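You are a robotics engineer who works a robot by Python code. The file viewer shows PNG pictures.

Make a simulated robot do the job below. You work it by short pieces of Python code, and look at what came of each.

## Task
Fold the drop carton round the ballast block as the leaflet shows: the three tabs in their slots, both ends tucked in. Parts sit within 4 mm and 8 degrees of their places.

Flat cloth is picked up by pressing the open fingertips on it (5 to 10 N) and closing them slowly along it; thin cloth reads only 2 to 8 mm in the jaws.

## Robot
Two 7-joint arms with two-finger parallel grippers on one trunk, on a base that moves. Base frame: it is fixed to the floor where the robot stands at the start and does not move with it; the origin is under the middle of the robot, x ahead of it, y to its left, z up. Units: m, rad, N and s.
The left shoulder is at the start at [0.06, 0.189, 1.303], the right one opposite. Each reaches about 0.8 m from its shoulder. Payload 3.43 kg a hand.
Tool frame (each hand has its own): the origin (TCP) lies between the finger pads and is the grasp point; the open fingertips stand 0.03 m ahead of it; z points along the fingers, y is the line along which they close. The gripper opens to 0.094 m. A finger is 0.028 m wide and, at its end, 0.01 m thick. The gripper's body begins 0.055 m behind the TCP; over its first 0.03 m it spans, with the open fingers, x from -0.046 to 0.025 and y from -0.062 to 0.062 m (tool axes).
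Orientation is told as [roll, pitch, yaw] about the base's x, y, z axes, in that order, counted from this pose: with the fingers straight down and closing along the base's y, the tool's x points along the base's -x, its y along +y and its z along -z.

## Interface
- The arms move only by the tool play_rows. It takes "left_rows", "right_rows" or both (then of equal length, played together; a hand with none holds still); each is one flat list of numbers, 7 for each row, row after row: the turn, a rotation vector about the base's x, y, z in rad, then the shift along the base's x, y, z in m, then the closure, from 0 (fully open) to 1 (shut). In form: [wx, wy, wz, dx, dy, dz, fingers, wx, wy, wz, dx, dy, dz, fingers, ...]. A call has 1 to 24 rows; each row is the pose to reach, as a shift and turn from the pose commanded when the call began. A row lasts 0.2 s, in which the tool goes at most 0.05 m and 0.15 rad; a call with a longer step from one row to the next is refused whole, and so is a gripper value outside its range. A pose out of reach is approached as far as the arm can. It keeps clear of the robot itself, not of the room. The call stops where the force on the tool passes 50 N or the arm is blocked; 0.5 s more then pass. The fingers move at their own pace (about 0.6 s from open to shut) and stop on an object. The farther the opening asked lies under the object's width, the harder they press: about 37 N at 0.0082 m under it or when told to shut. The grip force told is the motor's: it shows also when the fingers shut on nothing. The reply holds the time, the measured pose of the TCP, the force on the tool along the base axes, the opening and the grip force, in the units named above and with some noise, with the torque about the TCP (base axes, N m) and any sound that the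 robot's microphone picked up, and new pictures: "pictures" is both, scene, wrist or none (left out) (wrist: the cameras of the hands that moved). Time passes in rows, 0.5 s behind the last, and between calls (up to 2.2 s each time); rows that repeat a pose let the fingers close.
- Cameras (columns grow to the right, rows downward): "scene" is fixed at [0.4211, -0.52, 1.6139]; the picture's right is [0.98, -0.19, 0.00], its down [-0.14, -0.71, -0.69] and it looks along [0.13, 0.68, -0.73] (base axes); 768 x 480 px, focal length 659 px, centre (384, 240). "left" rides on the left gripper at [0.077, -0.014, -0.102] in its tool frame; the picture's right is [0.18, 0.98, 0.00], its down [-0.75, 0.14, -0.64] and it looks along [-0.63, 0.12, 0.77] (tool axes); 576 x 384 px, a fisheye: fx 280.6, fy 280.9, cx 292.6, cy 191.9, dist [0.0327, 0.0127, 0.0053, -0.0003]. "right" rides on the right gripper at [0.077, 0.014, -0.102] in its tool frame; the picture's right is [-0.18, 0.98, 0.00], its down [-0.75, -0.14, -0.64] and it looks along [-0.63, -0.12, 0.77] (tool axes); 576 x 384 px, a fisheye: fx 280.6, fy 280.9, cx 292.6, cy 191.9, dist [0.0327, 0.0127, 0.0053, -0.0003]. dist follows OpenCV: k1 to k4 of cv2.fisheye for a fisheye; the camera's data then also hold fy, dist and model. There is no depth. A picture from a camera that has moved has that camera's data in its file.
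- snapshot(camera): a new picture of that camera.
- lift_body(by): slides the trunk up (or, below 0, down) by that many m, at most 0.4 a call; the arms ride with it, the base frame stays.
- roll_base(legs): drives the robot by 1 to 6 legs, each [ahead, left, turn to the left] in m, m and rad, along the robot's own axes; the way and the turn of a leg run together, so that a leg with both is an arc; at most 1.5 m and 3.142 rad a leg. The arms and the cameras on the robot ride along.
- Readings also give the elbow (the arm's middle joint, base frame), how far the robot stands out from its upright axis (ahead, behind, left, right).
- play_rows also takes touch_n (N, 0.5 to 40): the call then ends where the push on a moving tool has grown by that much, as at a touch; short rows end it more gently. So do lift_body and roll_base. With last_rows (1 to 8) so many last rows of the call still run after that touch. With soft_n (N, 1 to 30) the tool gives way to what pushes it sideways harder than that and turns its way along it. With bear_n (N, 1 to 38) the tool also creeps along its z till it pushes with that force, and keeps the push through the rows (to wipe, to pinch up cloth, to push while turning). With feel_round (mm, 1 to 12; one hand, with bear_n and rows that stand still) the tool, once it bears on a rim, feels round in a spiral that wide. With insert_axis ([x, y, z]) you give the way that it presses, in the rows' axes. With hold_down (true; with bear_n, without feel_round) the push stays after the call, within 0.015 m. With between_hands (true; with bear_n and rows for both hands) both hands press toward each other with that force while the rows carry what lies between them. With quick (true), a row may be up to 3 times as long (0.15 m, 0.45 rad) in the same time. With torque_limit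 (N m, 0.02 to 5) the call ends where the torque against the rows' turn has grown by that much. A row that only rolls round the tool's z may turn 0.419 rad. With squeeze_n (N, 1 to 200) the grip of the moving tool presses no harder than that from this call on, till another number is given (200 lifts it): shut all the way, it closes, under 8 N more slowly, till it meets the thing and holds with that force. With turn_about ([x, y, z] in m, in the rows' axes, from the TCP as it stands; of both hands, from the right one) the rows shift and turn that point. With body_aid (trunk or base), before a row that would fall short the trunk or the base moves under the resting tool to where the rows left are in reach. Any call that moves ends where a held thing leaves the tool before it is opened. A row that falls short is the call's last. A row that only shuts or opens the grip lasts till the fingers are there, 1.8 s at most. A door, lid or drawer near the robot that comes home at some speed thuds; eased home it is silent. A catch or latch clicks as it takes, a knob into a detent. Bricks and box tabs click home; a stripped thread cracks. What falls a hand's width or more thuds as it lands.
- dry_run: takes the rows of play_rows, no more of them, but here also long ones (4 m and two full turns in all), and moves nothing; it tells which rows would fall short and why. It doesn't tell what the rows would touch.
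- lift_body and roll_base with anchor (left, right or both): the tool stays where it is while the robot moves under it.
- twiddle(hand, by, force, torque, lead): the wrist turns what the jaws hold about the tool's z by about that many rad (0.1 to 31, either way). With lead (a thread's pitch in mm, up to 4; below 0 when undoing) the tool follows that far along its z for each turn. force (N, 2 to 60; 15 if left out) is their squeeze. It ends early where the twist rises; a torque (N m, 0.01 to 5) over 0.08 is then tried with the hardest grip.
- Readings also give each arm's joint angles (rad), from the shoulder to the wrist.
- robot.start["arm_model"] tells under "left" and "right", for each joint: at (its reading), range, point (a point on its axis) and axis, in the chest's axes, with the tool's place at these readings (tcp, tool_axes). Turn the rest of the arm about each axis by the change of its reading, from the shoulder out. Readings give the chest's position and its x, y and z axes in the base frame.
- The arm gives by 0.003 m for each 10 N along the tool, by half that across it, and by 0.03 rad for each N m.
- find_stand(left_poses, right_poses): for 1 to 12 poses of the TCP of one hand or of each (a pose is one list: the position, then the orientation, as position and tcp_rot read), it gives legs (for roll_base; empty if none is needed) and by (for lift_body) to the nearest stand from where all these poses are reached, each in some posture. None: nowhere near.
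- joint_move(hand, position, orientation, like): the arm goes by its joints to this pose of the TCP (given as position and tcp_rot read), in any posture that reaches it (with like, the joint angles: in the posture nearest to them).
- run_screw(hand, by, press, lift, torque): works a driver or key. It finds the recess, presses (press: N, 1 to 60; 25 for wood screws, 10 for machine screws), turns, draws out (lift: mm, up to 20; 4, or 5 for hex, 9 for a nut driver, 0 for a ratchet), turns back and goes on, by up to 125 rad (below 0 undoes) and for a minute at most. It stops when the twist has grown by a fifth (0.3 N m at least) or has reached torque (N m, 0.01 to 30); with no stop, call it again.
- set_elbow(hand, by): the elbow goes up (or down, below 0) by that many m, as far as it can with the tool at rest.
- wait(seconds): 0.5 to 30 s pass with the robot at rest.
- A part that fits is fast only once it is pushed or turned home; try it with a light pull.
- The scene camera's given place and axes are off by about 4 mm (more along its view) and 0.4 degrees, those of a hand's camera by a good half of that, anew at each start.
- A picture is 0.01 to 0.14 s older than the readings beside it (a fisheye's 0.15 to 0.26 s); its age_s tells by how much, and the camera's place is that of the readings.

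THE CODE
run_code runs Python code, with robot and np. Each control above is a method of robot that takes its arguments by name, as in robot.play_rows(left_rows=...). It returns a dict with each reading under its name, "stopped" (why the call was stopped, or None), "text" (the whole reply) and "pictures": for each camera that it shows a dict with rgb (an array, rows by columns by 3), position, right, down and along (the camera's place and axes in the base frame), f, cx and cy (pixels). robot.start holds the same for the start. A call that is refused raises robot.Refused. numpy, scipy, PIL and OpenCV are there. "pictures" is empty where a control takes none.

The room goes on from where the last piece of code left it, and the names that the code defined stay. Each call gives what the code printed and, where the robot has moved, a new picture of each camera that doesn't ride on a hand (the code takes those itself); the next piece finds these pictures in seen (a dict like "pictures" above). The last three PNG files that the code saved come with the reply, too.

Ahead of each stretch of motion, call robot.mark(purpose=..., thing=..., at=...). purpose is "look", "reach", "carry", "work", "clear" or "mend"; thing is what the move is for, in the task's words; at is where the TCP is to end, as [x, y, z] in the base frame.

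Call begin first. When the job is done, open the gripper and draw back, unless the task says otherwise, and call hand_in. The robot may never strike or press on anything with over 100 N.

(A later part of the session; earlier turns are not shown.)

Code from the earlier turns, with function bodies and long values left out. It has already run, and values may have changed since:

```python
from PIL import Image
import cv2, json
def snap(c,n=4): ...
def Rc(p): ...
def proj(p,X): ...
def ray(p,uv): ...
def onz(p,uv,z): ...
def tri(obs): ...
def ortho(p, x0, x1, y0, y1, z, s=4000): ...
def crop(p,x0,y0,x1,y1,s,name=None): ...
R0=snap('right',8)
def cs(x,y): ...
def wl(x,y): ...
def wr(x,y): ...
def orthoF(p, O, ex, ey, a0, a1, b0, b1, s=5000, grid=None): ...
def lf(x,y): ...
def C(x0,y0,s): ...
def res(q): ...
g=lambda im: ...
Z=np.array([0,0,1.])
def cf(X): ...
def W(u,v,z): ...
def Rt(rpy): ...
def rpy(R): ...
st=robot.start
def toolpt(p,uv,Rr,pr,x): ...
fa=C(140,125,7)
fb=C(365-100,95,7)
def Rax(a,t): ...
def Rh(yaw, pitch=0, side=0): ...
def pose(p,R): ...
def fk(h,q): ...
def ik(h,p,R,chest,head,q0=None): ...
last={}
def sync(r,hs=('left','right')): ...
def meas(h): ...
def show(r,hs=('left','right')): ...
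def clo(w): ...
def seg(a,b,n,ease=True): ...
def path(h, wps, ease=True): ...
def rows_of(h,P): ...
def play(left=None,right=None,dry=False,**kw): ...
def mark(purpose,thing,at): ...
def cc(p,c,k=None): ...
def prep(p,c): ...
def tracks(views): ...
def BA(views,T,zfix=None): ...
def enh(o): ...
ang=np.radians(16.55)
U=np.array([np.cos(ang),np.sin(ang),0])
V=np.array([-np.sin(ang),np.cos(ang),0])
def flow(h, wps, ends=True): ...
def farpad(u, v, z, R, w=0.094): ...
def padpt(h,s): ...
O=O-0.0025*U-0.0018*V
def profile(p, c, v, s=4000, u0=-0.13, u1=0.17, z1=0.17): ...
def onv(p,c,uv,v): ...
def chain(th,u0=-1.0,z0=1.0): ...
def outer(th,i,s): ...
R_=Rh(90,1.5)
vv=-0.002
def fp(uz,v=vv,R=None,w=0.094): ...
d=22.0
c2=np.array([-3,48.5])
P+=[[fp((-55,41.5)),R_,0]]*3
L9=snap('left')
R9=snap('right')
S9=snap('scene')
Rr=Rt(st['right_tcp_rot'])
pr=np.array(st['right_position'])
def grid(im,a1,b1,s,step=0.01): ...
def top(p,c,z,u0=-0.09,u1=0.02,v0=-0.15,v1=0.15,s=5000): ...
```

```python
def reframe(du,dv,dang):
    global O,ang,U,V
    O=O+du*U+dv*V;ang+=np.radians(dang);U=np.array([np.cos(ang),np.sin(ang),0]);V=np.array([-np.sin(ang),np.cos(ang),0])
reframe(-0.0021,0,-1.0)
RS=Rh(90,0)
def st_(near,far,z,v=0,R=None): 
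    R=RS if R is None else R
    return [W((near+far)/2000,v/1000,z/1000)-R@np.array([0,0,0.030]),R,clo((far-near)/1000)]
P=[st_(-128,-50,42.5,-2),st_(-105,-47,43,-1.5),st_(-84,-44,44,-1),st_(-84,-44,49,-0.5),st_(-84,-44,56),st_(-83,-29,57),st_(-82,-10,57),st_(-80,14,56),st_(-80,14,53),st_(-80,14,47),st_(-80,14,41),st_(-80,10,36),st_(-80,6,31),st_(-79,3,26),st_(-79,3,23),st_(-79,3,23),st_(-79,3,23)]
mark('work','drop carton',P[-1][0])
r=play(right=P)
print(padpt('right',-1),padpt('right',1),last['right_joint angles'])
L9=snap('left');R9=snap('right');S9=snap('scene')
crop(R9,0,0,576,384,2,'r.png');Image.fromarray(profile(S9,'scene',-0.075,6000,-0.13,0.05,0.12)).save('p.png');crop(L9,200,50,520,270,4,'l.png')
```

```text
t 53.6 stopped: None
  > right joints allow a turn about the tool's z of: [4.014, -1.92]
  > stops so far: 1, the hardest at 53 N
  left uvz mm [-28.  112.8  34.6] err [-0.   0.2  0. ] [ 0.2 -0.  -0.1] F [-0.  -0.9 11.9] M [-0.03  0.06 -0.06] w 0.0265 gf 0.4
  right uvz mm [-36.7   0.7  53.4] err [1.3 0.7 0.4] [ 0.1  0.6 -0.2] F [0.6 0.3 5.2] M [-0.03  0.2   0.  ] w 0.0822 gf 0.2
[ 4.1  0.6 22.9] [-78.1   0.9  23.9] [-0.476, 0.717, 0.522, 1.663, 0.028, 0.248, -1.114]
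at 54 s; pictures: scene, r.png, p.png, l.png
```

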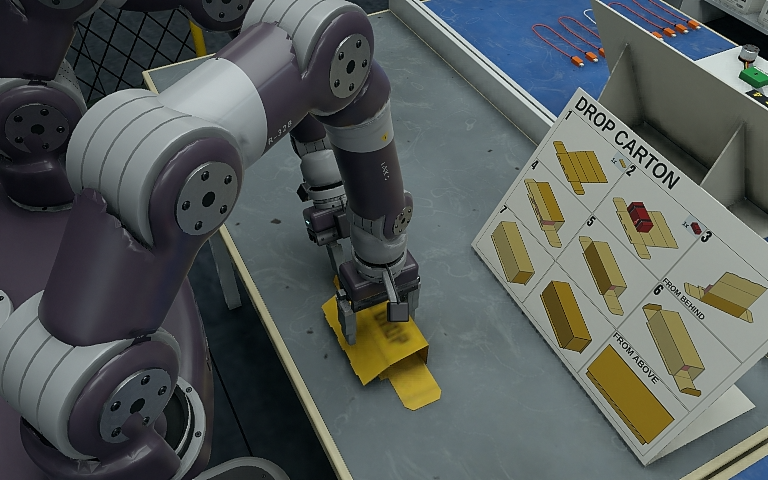

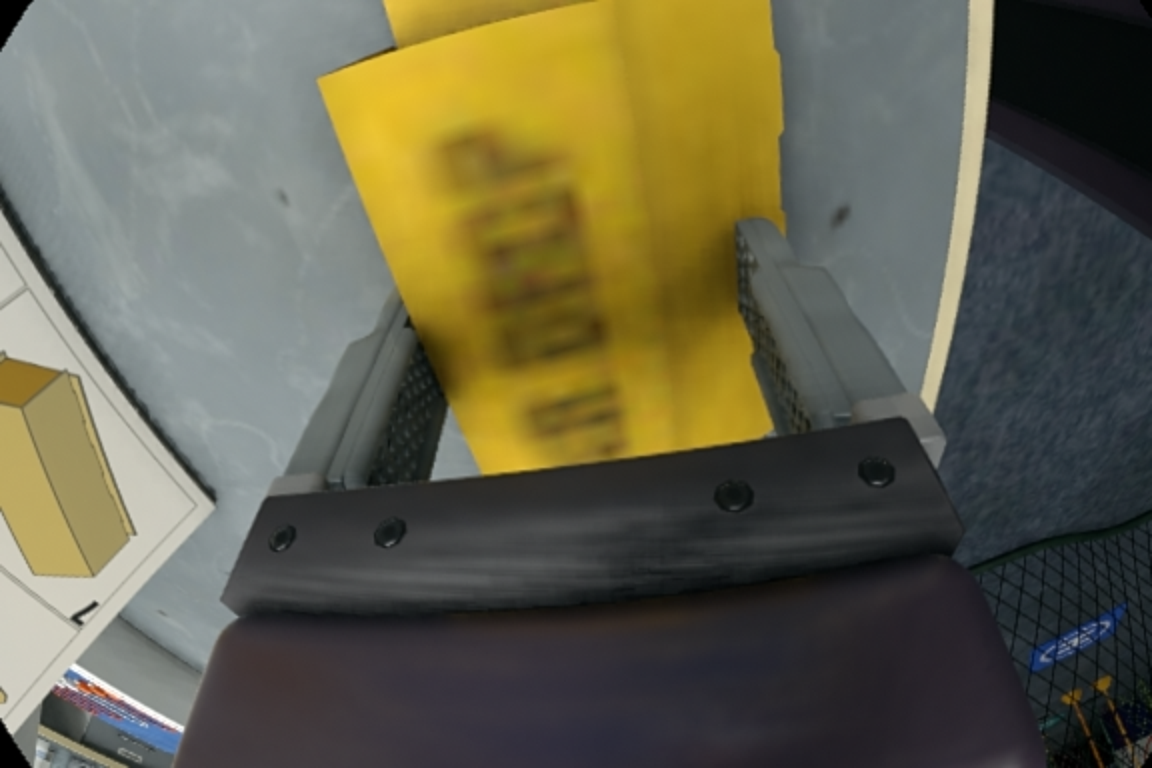

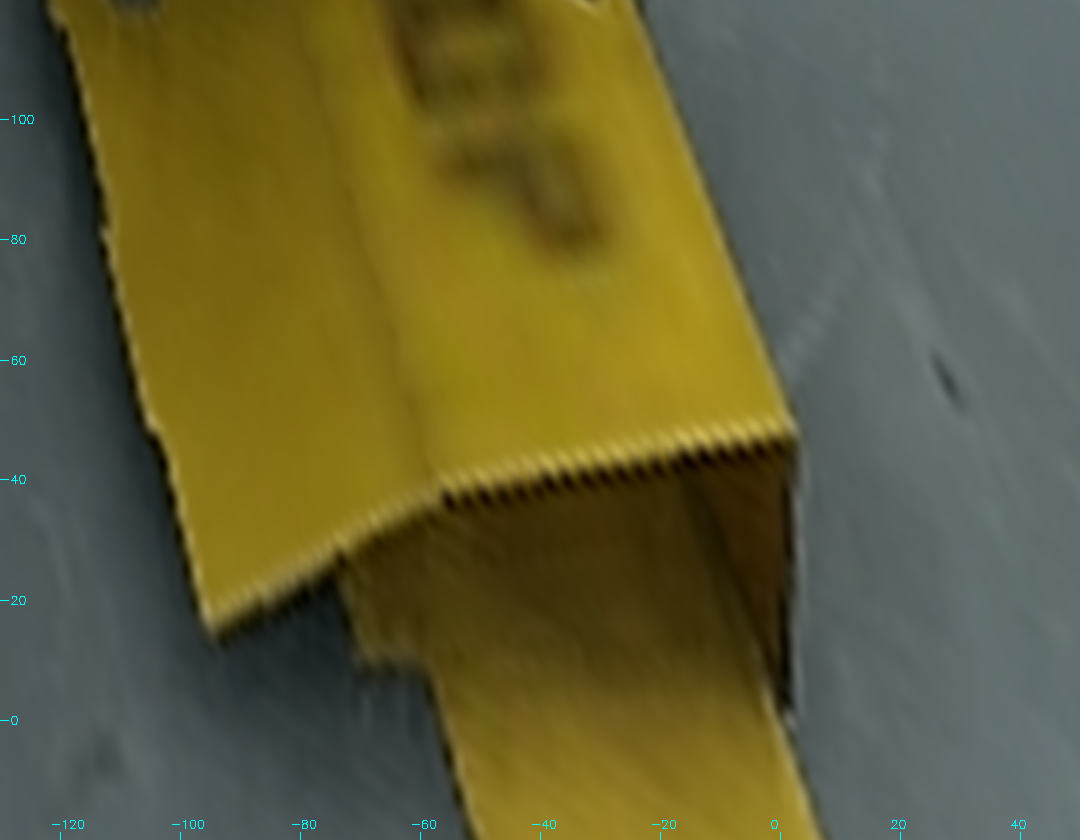

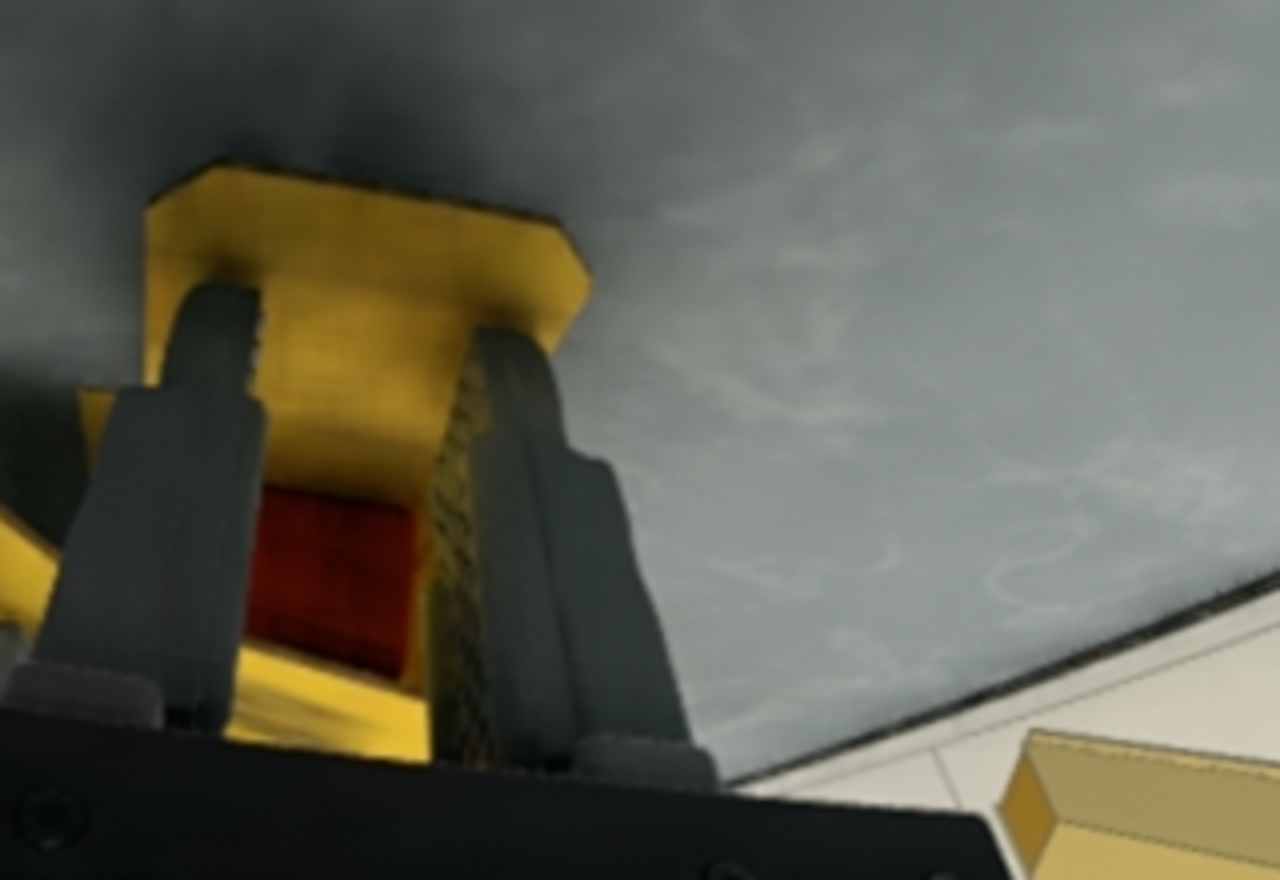

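```python
def endview(p,c,v,s=8000,u0=-0.09,u1=0.03,z1=0.08):
    im=orthoF(cc(p,c),W(0,v,0),Z,-U,-0.02,z1,-u1,-u0,s)
    im=(255*(im/255.)**0.6).astype(np.uint8).copy()
    for u in np.arange(-0.12,0.171,0.01):
        if u0<u<u1: x=int(round((u-u0)*s));cv2.line(im,(x,im.shape[0]-8),(x,im.shape[0]),(0,255,255),1);cv2.putText(im,str(int(round(u*1000))),(x-10,im.shape[0]-12),0,0.4,(0,255,255))
    for z in np.arange(0,z1,0.01):
        y=int(round((z1-z)*s));cv2.line(im,(0,y),(8,y),(0,255,255),1);cv2.putText(im,str(int(round(z*1000))),(10,y+4),0,0.4,(0,255,255))
    return im
Image.fromarray(np.hstack([endview(L9,'left',0.049),endview(L9,'left',0.075)])).save('p.png')
```

```text
at 54 s; pictures: p.png
```

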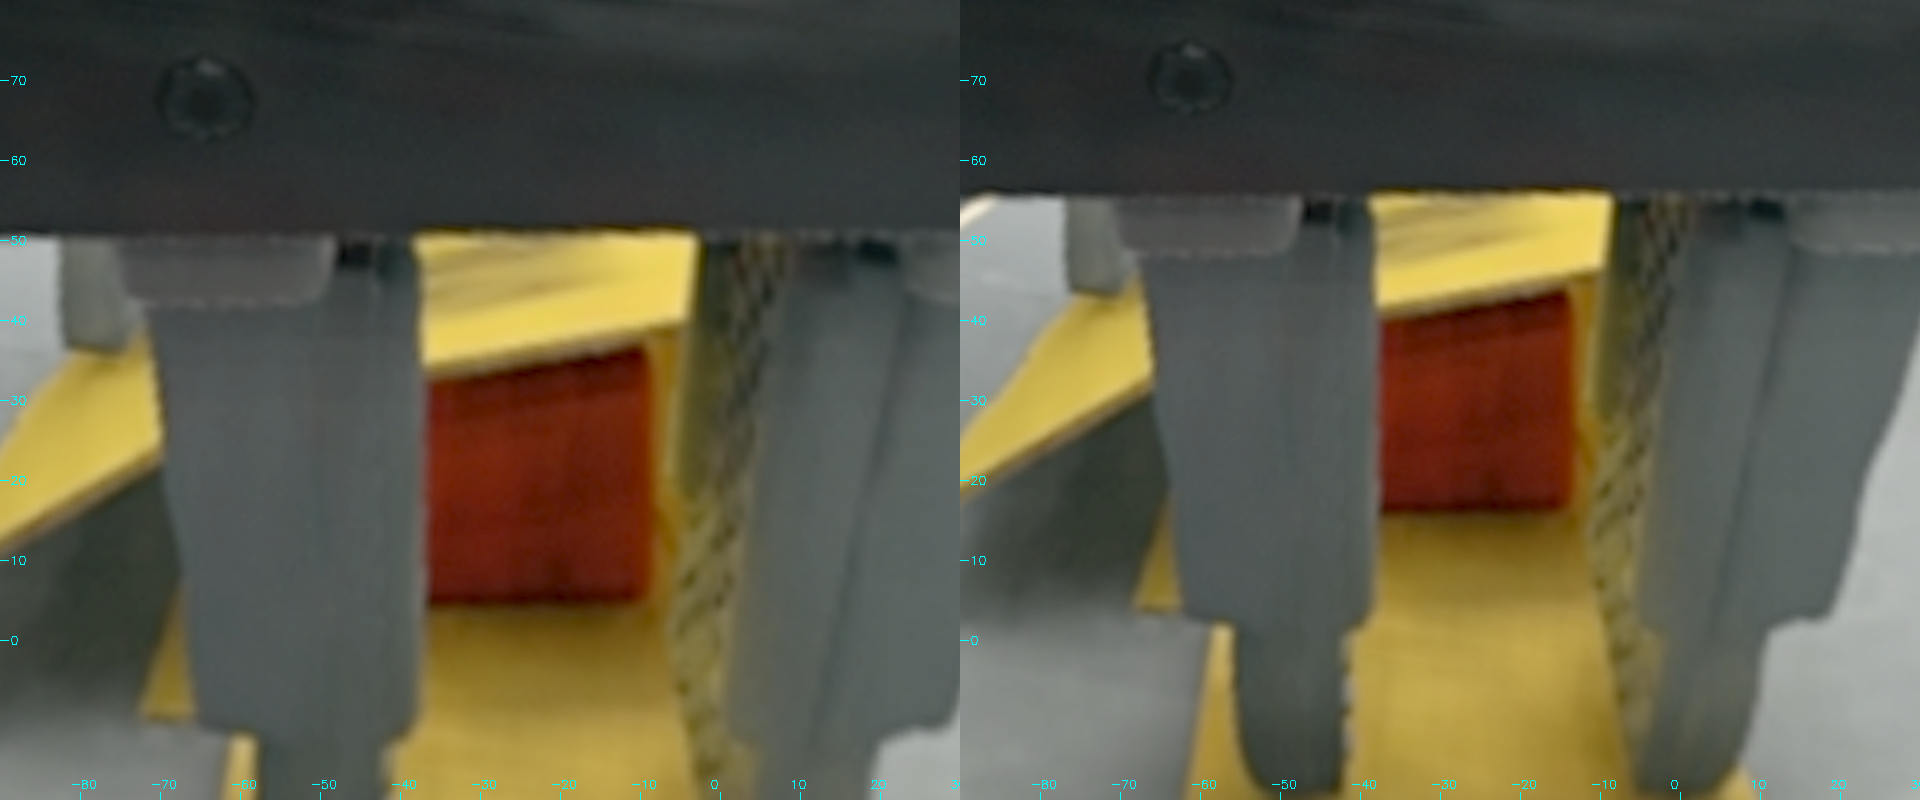

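```python
far=1.0
P=[st_(far-w,far,z) for w,z in [(78.6,19.5),(75.3,17.8),(72,18.2),(68.7,21),(68.7,24),(65.4,29),(65.4,31),(65.4,31)]]
mark('work','drop carton',P[-1][0])
r=play(right=P)
print(padpt('right',-1),padpt('right',1),last['right_joint angles'])
L9=snap('left');R9=snap('right');S9=snap('scene')
crop(R9,0,0,576,384,2,'r.png');Image.fromarray(profile(S9,'scene',-0.075,8000,-0.1,0.04,0.09)).save('p.png');Image.fromarray(np.hstack([endview(L9,'left',0.049),endview(L9,'left',0.075)])).save('l.png')
```

```text
t 55.3 stopped: None
  > right joints allow a turn about the tool's z of: [4.014, -1.92]
  > stops so far: 1, the hardest at 53 N
  left uvz mm [-27.  112.6  34.6] err [0.9 0.  0. ] [ 0.1  0.1 -0.1] F [-1.6 -0.3 14. ] M [-0.05  0.11  0.  ] w 0.0265 gf 0.7
  right uvz mm [-31.4  -0.4  60.2] err [ 0.3 -0.4 -0.8] [ 0.2  1.  -0.2] F [ 0.4  2.  -4.7] M [ 0.07  0.27 -0.07] w 0.0672 gf 8.5
[ 1.7 -0.4 29.6] [-65.5  -0.1  30.8] [-0.468, 0.717, 0.506, 1.651, 0.035, 0.281, -1.127]
at 55 s; pictures: scene, r.png, p.png, l.png
```

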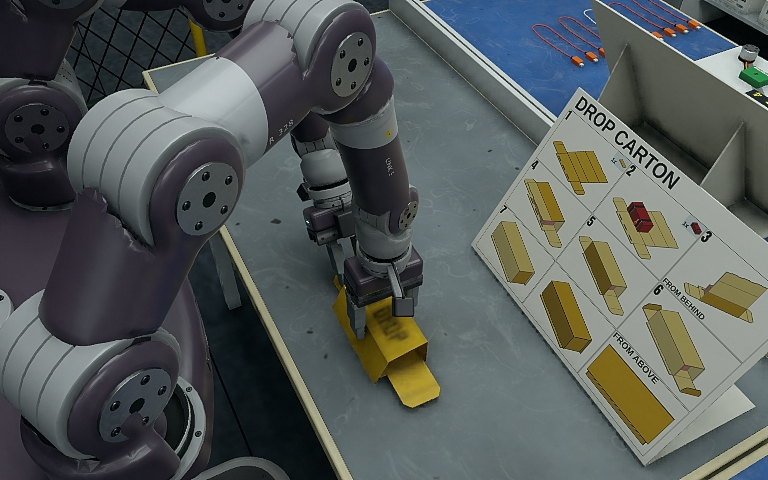

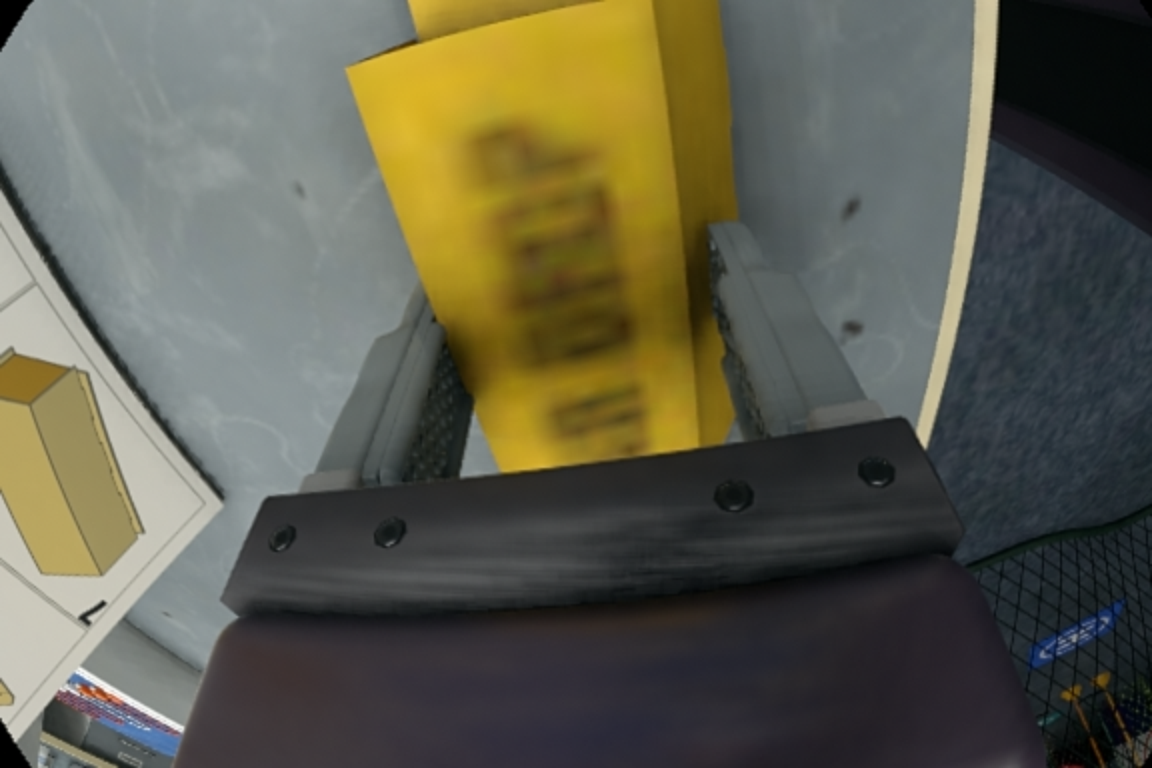

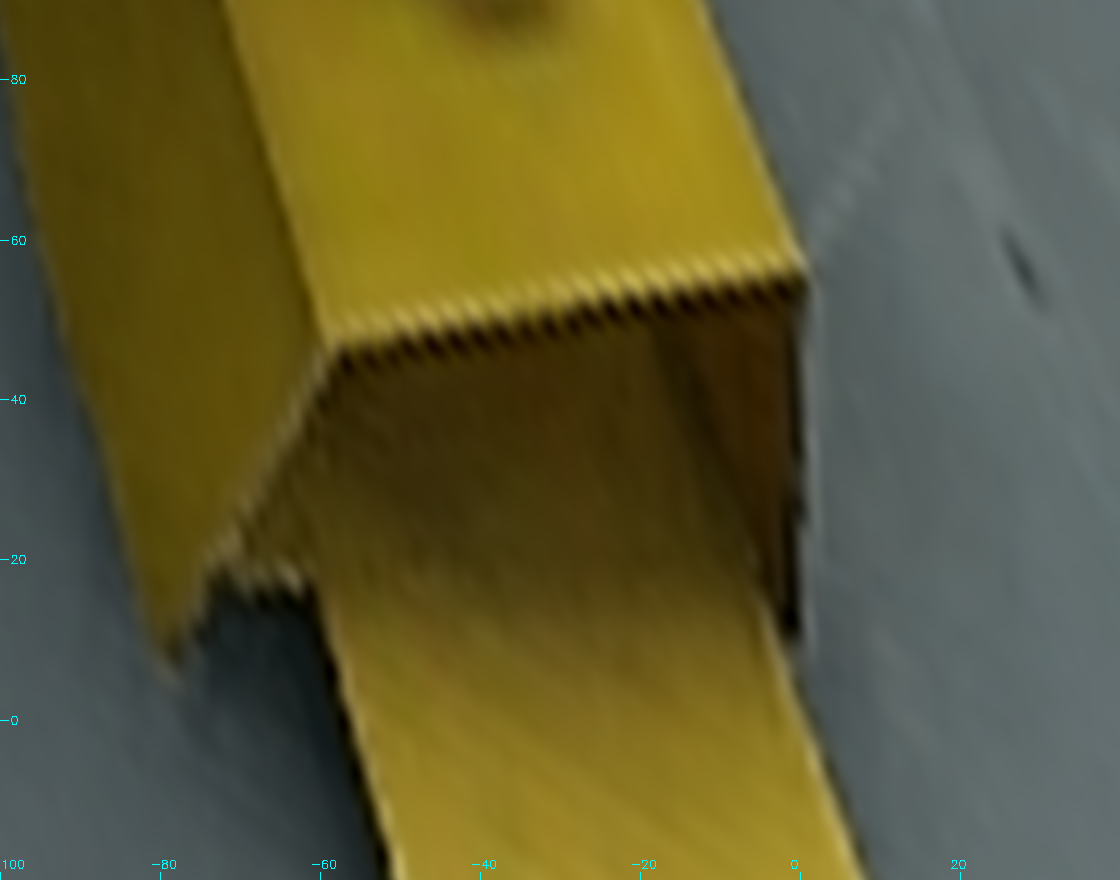

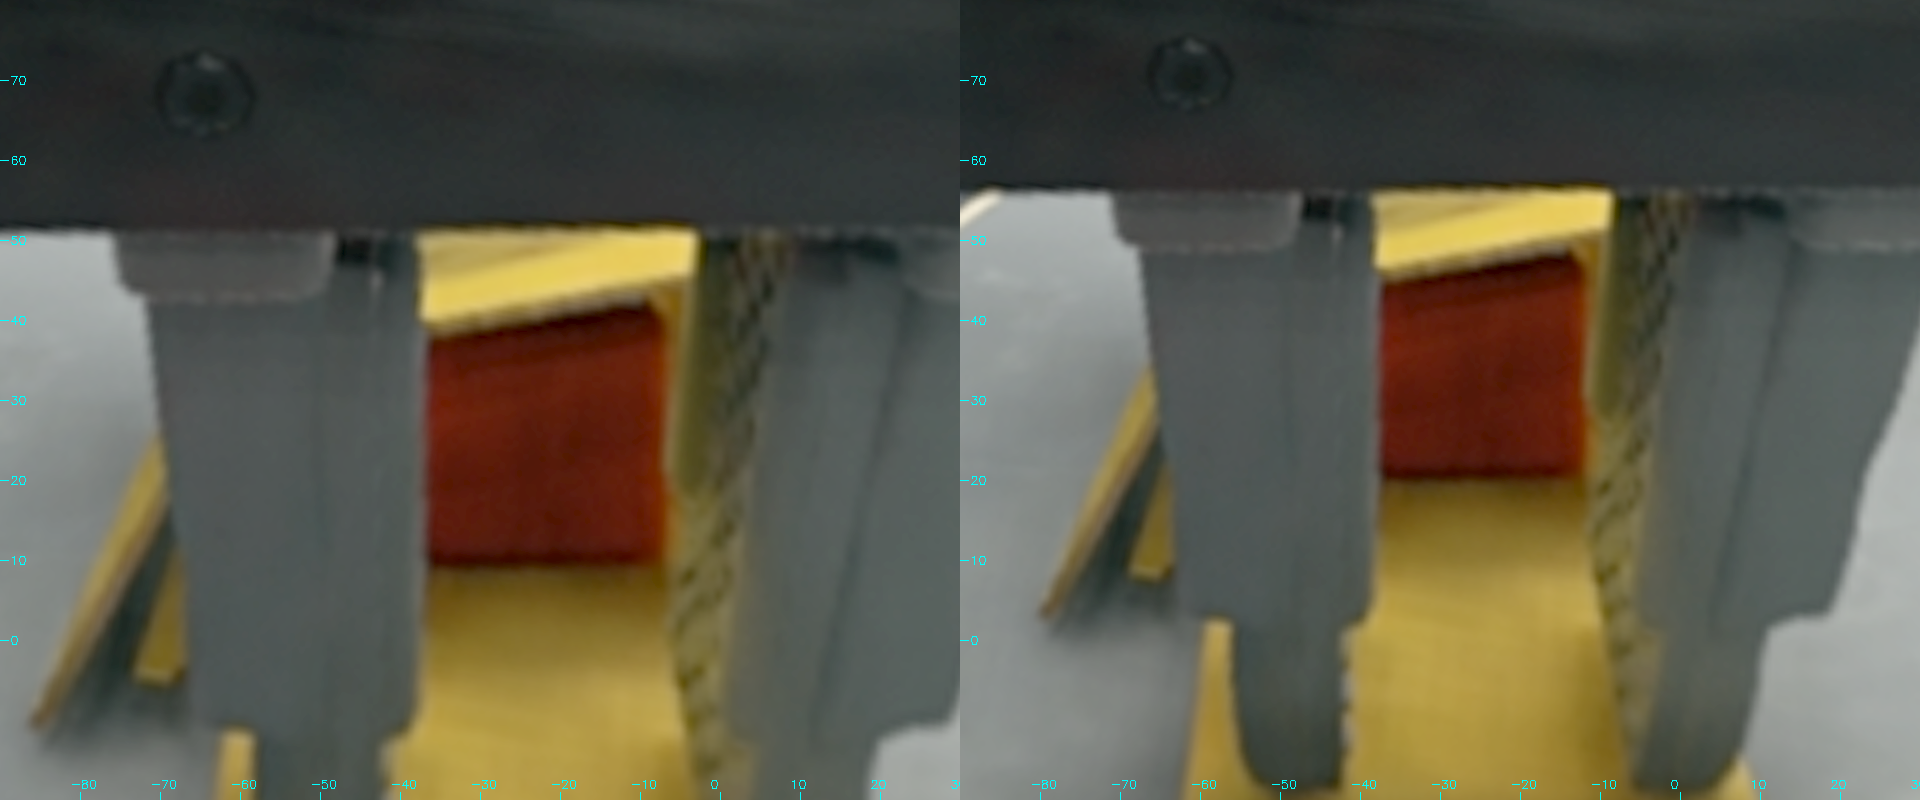

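```python
P=[st_(-64.4,1,27),st_(-67.7,1.3,24),st_(-72.5,2,20.5),st_(-77.5,2,16),st_(-82.5,2,11),st_(-82.5,2,10),st_(-82.5,2,10)]
mark('mend','drop carton',P[-1][0])
r=play(right=P)
print(padpt('right',-1),padpt('right',1),last['right_joint angles'])
def views3():
    global L9,R9,S9
    L9=snap('left');R9=snap('right');S9=snap('scene')
    crop(R9,0,0,576,384,2,'r.png');Image.fromarray(profile(S9,'scene',-0.075,8000,-0.1,0.04,0.09)).save('p.png');Image.fromarray(np.hstack([endview(L9,'left',0.049),endview(L9,'left',0.075)])).save('l.png')
views3()
```

```text
t 56.8 stopped: None
  > right joints allow a turn about the tool's z of: [4.014, -1.92]
  > stops so far: 1, the hardest at 53 N
  left uvz mm [-27.4 113.4  34.5] err [ 0.6  0.9 -0.1] [ 0.1  0.1 -0. ] F [-2.3 -0.5 12.4] M [-0.03  0.1   0.01] w 0.0265 gf 0.3
  right uvz mm [-39.9  -1.1  42.1] err [ 0.4 -1.1  2.1] [ 0.2  0.4 -0.4] F [ 0.6 -0.8  3.3] M [ 0.    0.   -0.04] w 0.0847 gf 2.5
[ 2.3 -1.3 11.8] [-82.4  -0.8  12.4] [-0.48, 0.749, 0.534, 1.646, 0.03, 0.216, -1.108]
at 57 s; pictures: scene, r.png, p.png, l.png
```

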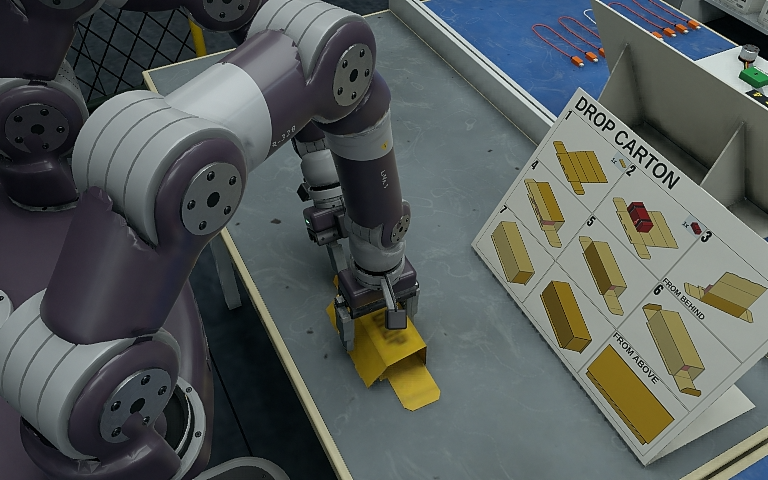

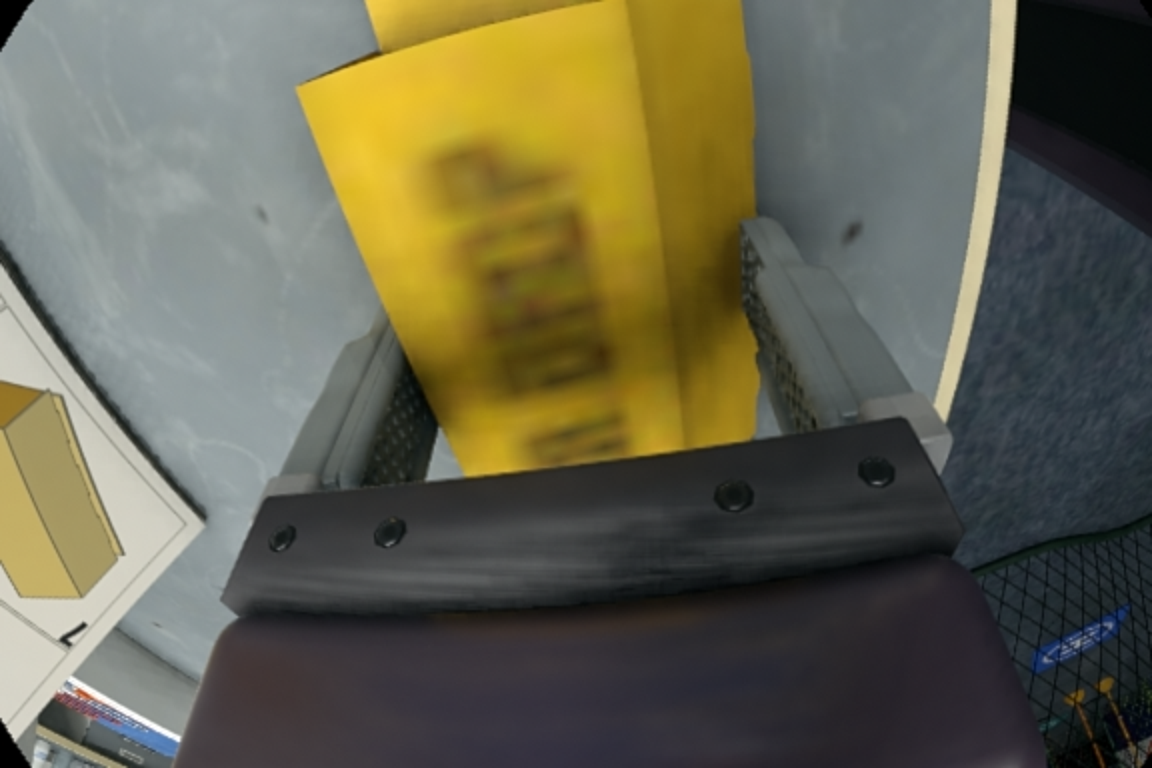

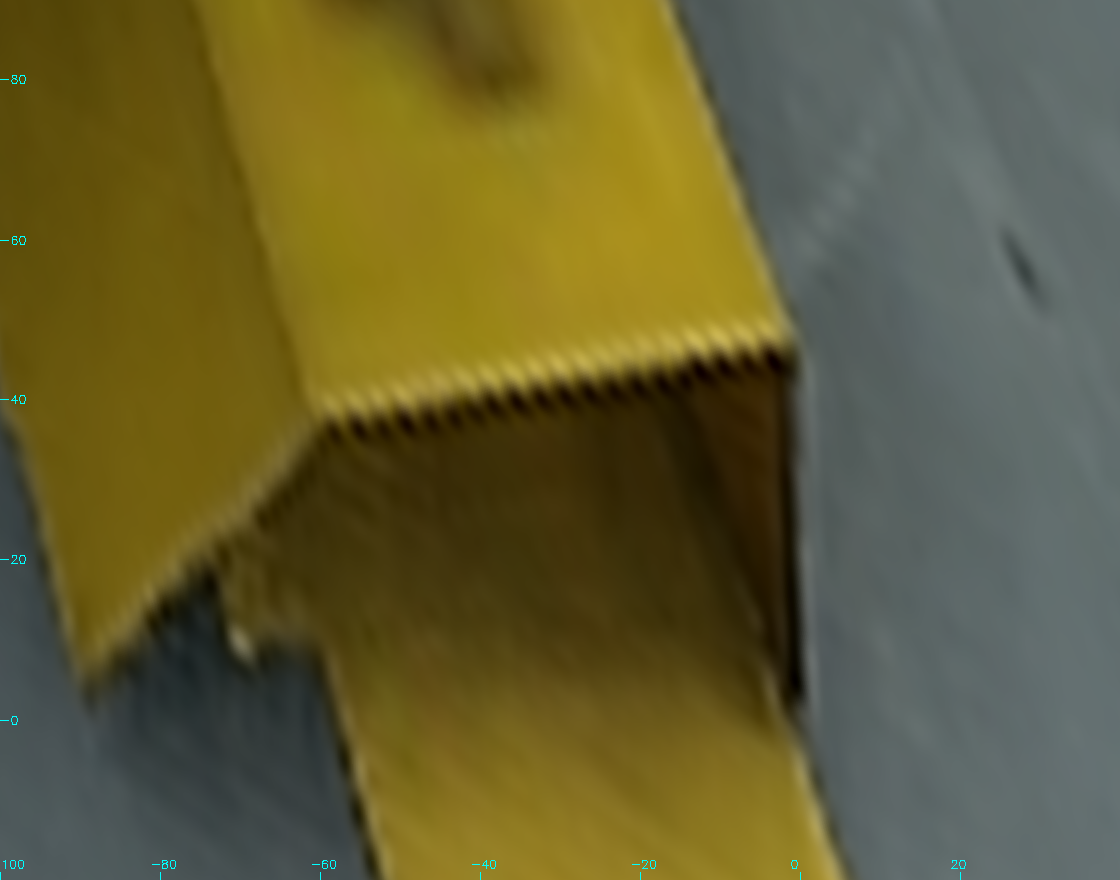

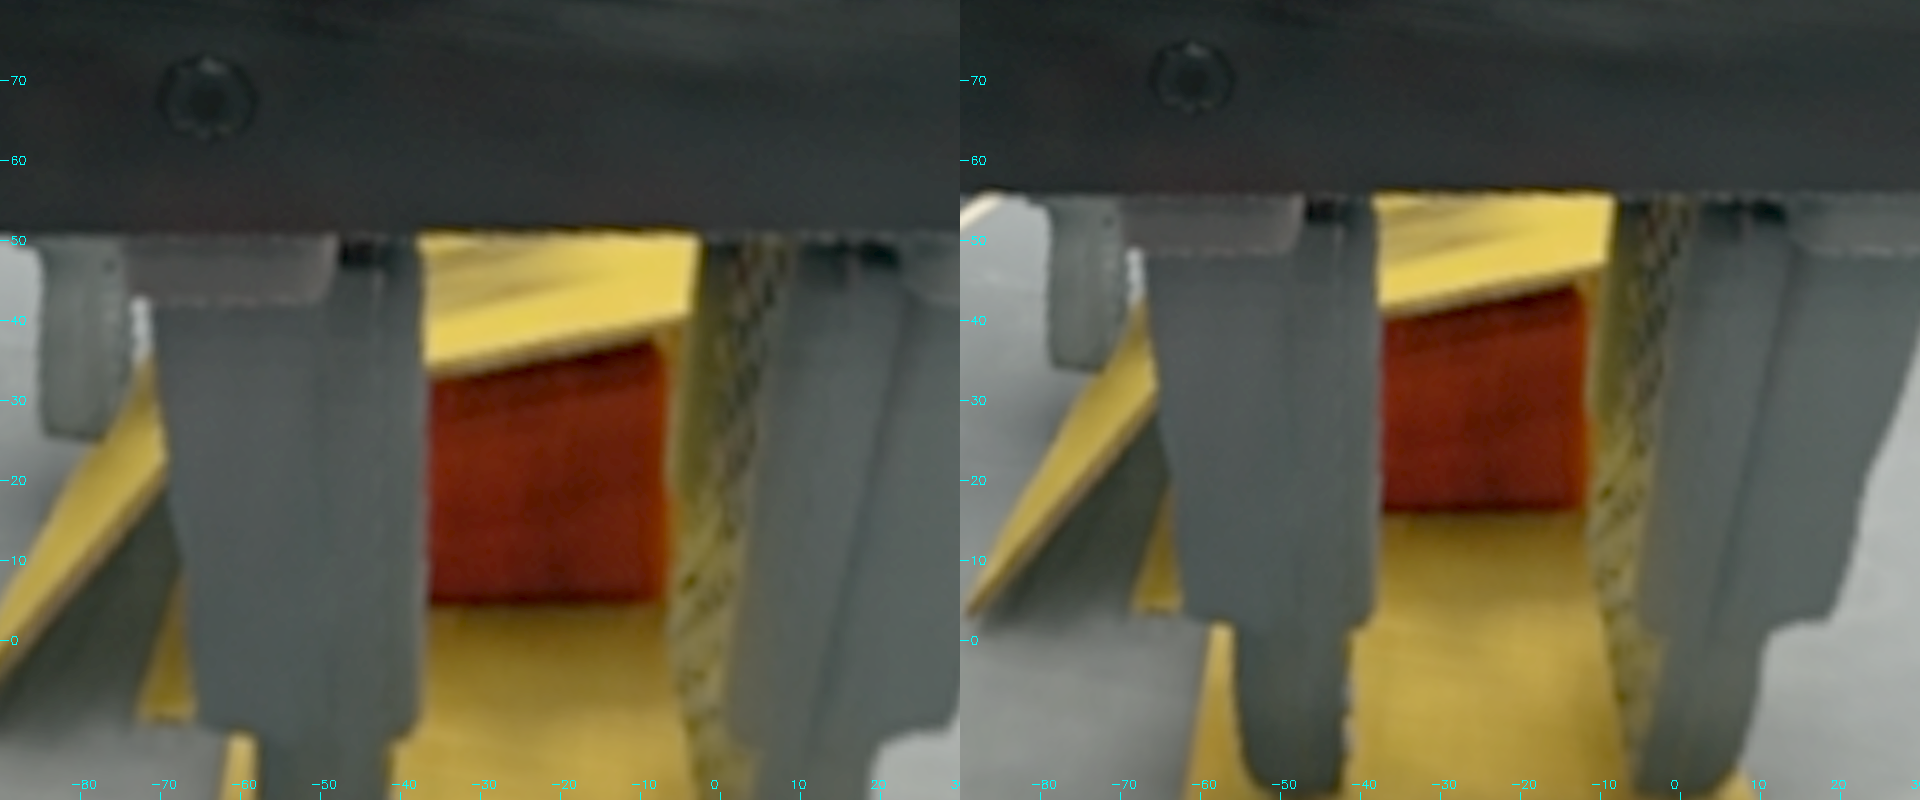

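```python
def rock(w,beta,far=1.0,z=10.5,v=0,du=0):
    p,R,g=st_(far-w,far,z,v);c=W(0,0,0.001);Q=Rax(V,beta)
    return [c+Q@(p-c)+du/1000*U,Q@R,g]
P=[rock(w,b) for w,b in [(81,0),(77.7,0.5),(74.4,2),(71.1,4.5),(67.8,7),(64.5,8),(61.0,8),(61.0,8),(61.0,8)]]
mark('work','drop carton',P[-1][0])
r=play(right=P)
print(padpt('right',-1),padpt('right',1),last['right_joint angles'])
views3()
```

```text
t 59.0 stopped: None
  > right joints allow a turn about the tool's z of: [4.189, -1.745]
  > stops so far: 1, the hardest at 53 N
  left uvz mm [-27.6 113.4  34.6] err [0.3 0.8 0. ] [-0.  0.  0.] F [-1.3 -0.2 10.3] M [0.02 0.06 0.11] w 0.0265 gf 0.2
  right uvz mm [-26.6  -0.4  45.3] err [-2.9 -0.4  1.1] [ 0.1  1.2 -0.1] F [-6.8  1.9  5.2] M [ 0.11  0.48 -0.02] w 0.0665 gf 24.2
[ 1.4 -0.4 10.4] [-64.2  -0.3  21. ] [-0.428, 0.838, 0.454, 1.518, 0.148, 0.482, -1.274]
at 59 s; pictures: scene, r.png, p.png, l.png
```

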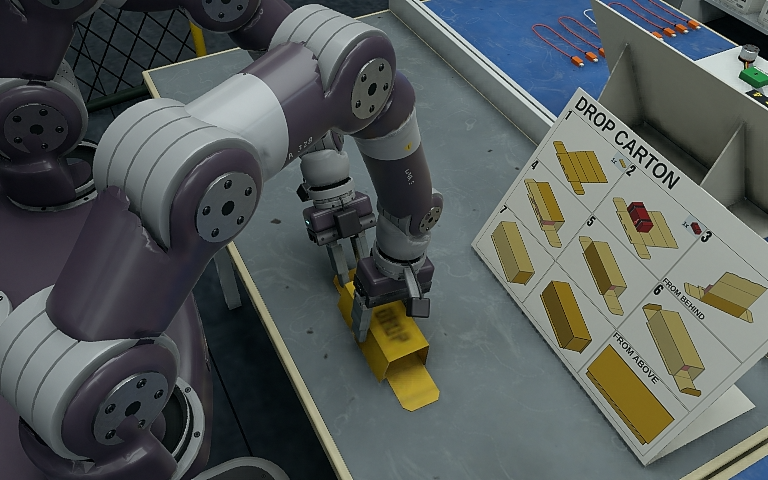

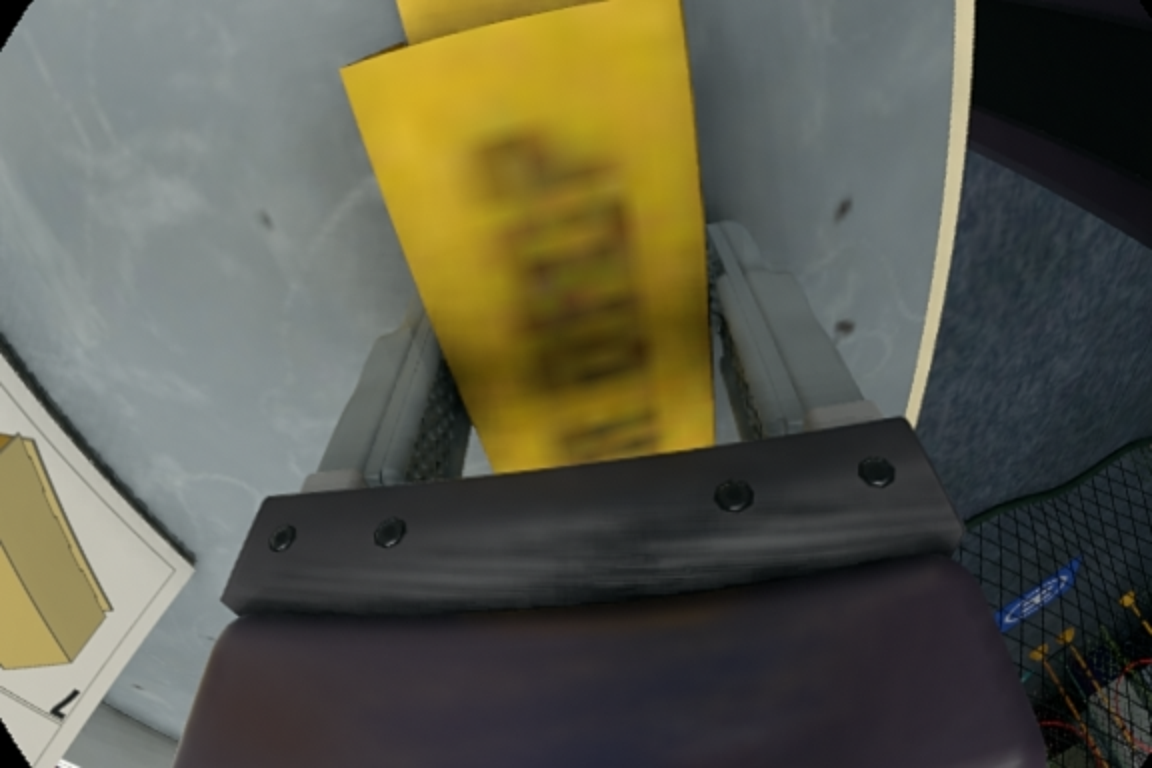

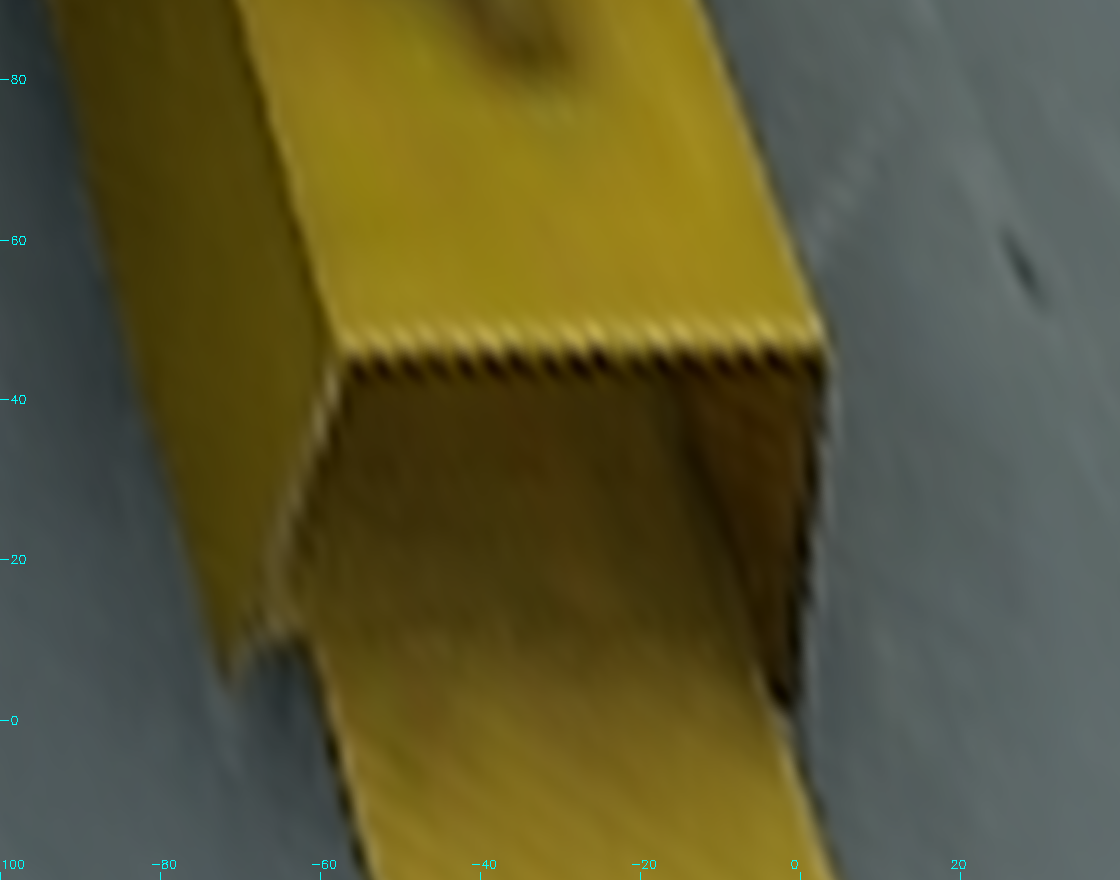

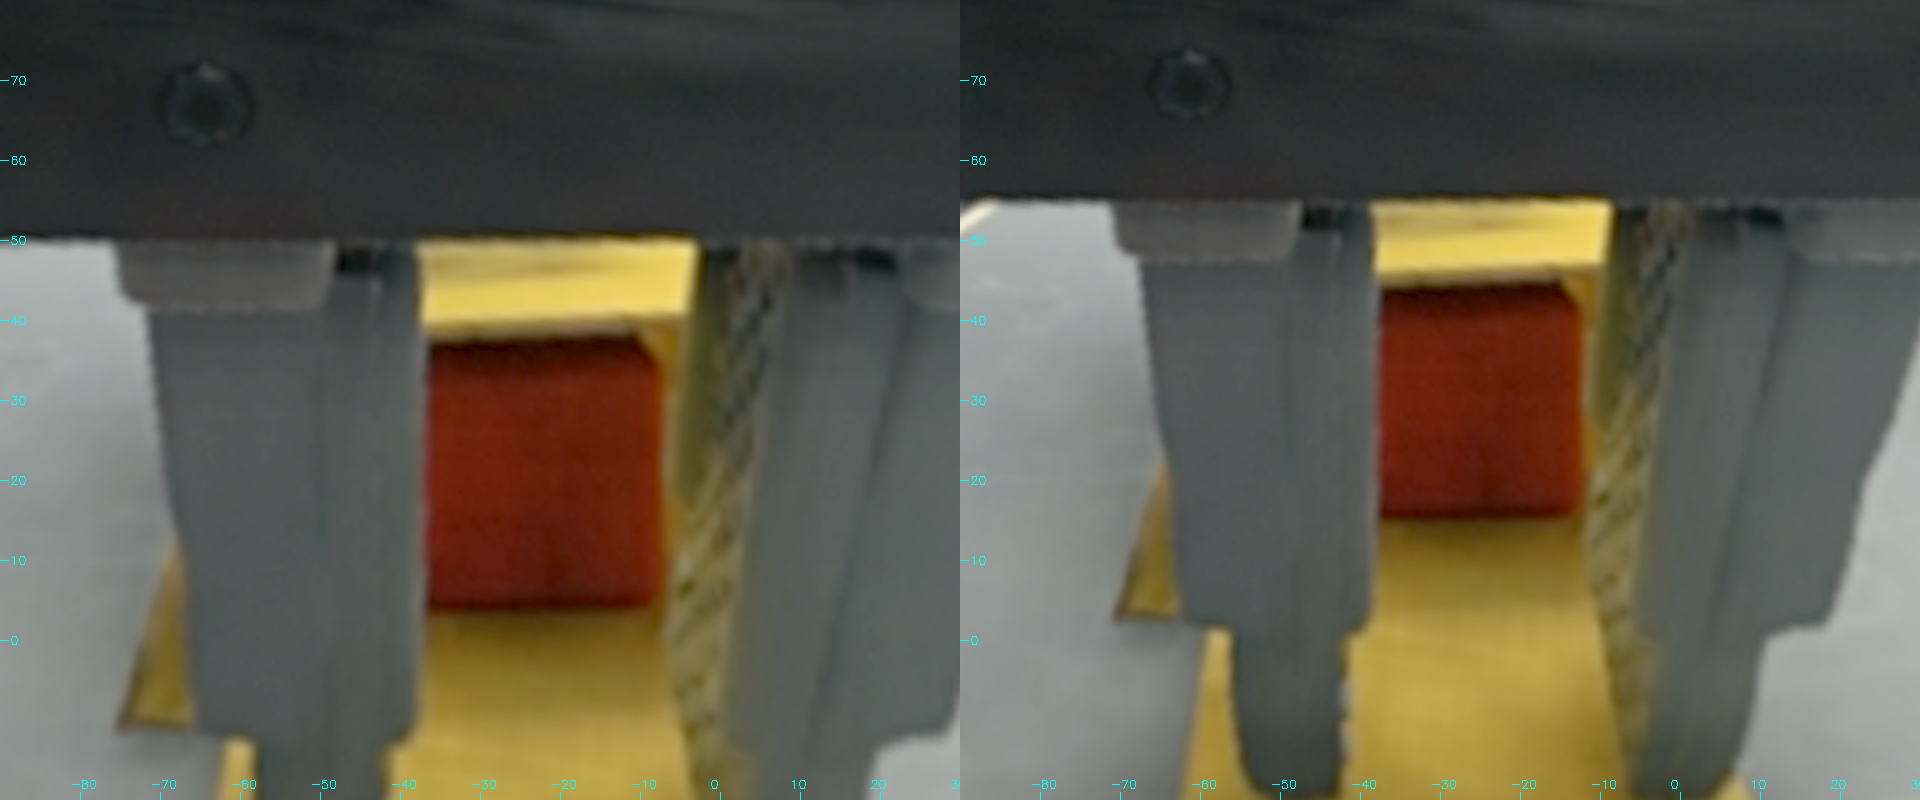

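```python
Image.fromarray(np.vstack([top(S9,'scene',0.002),top(R9,'right',0.002),top(L9,'left',0.002)])).save('o.png')
```

```text
at 59 s; pictures: o.png
```

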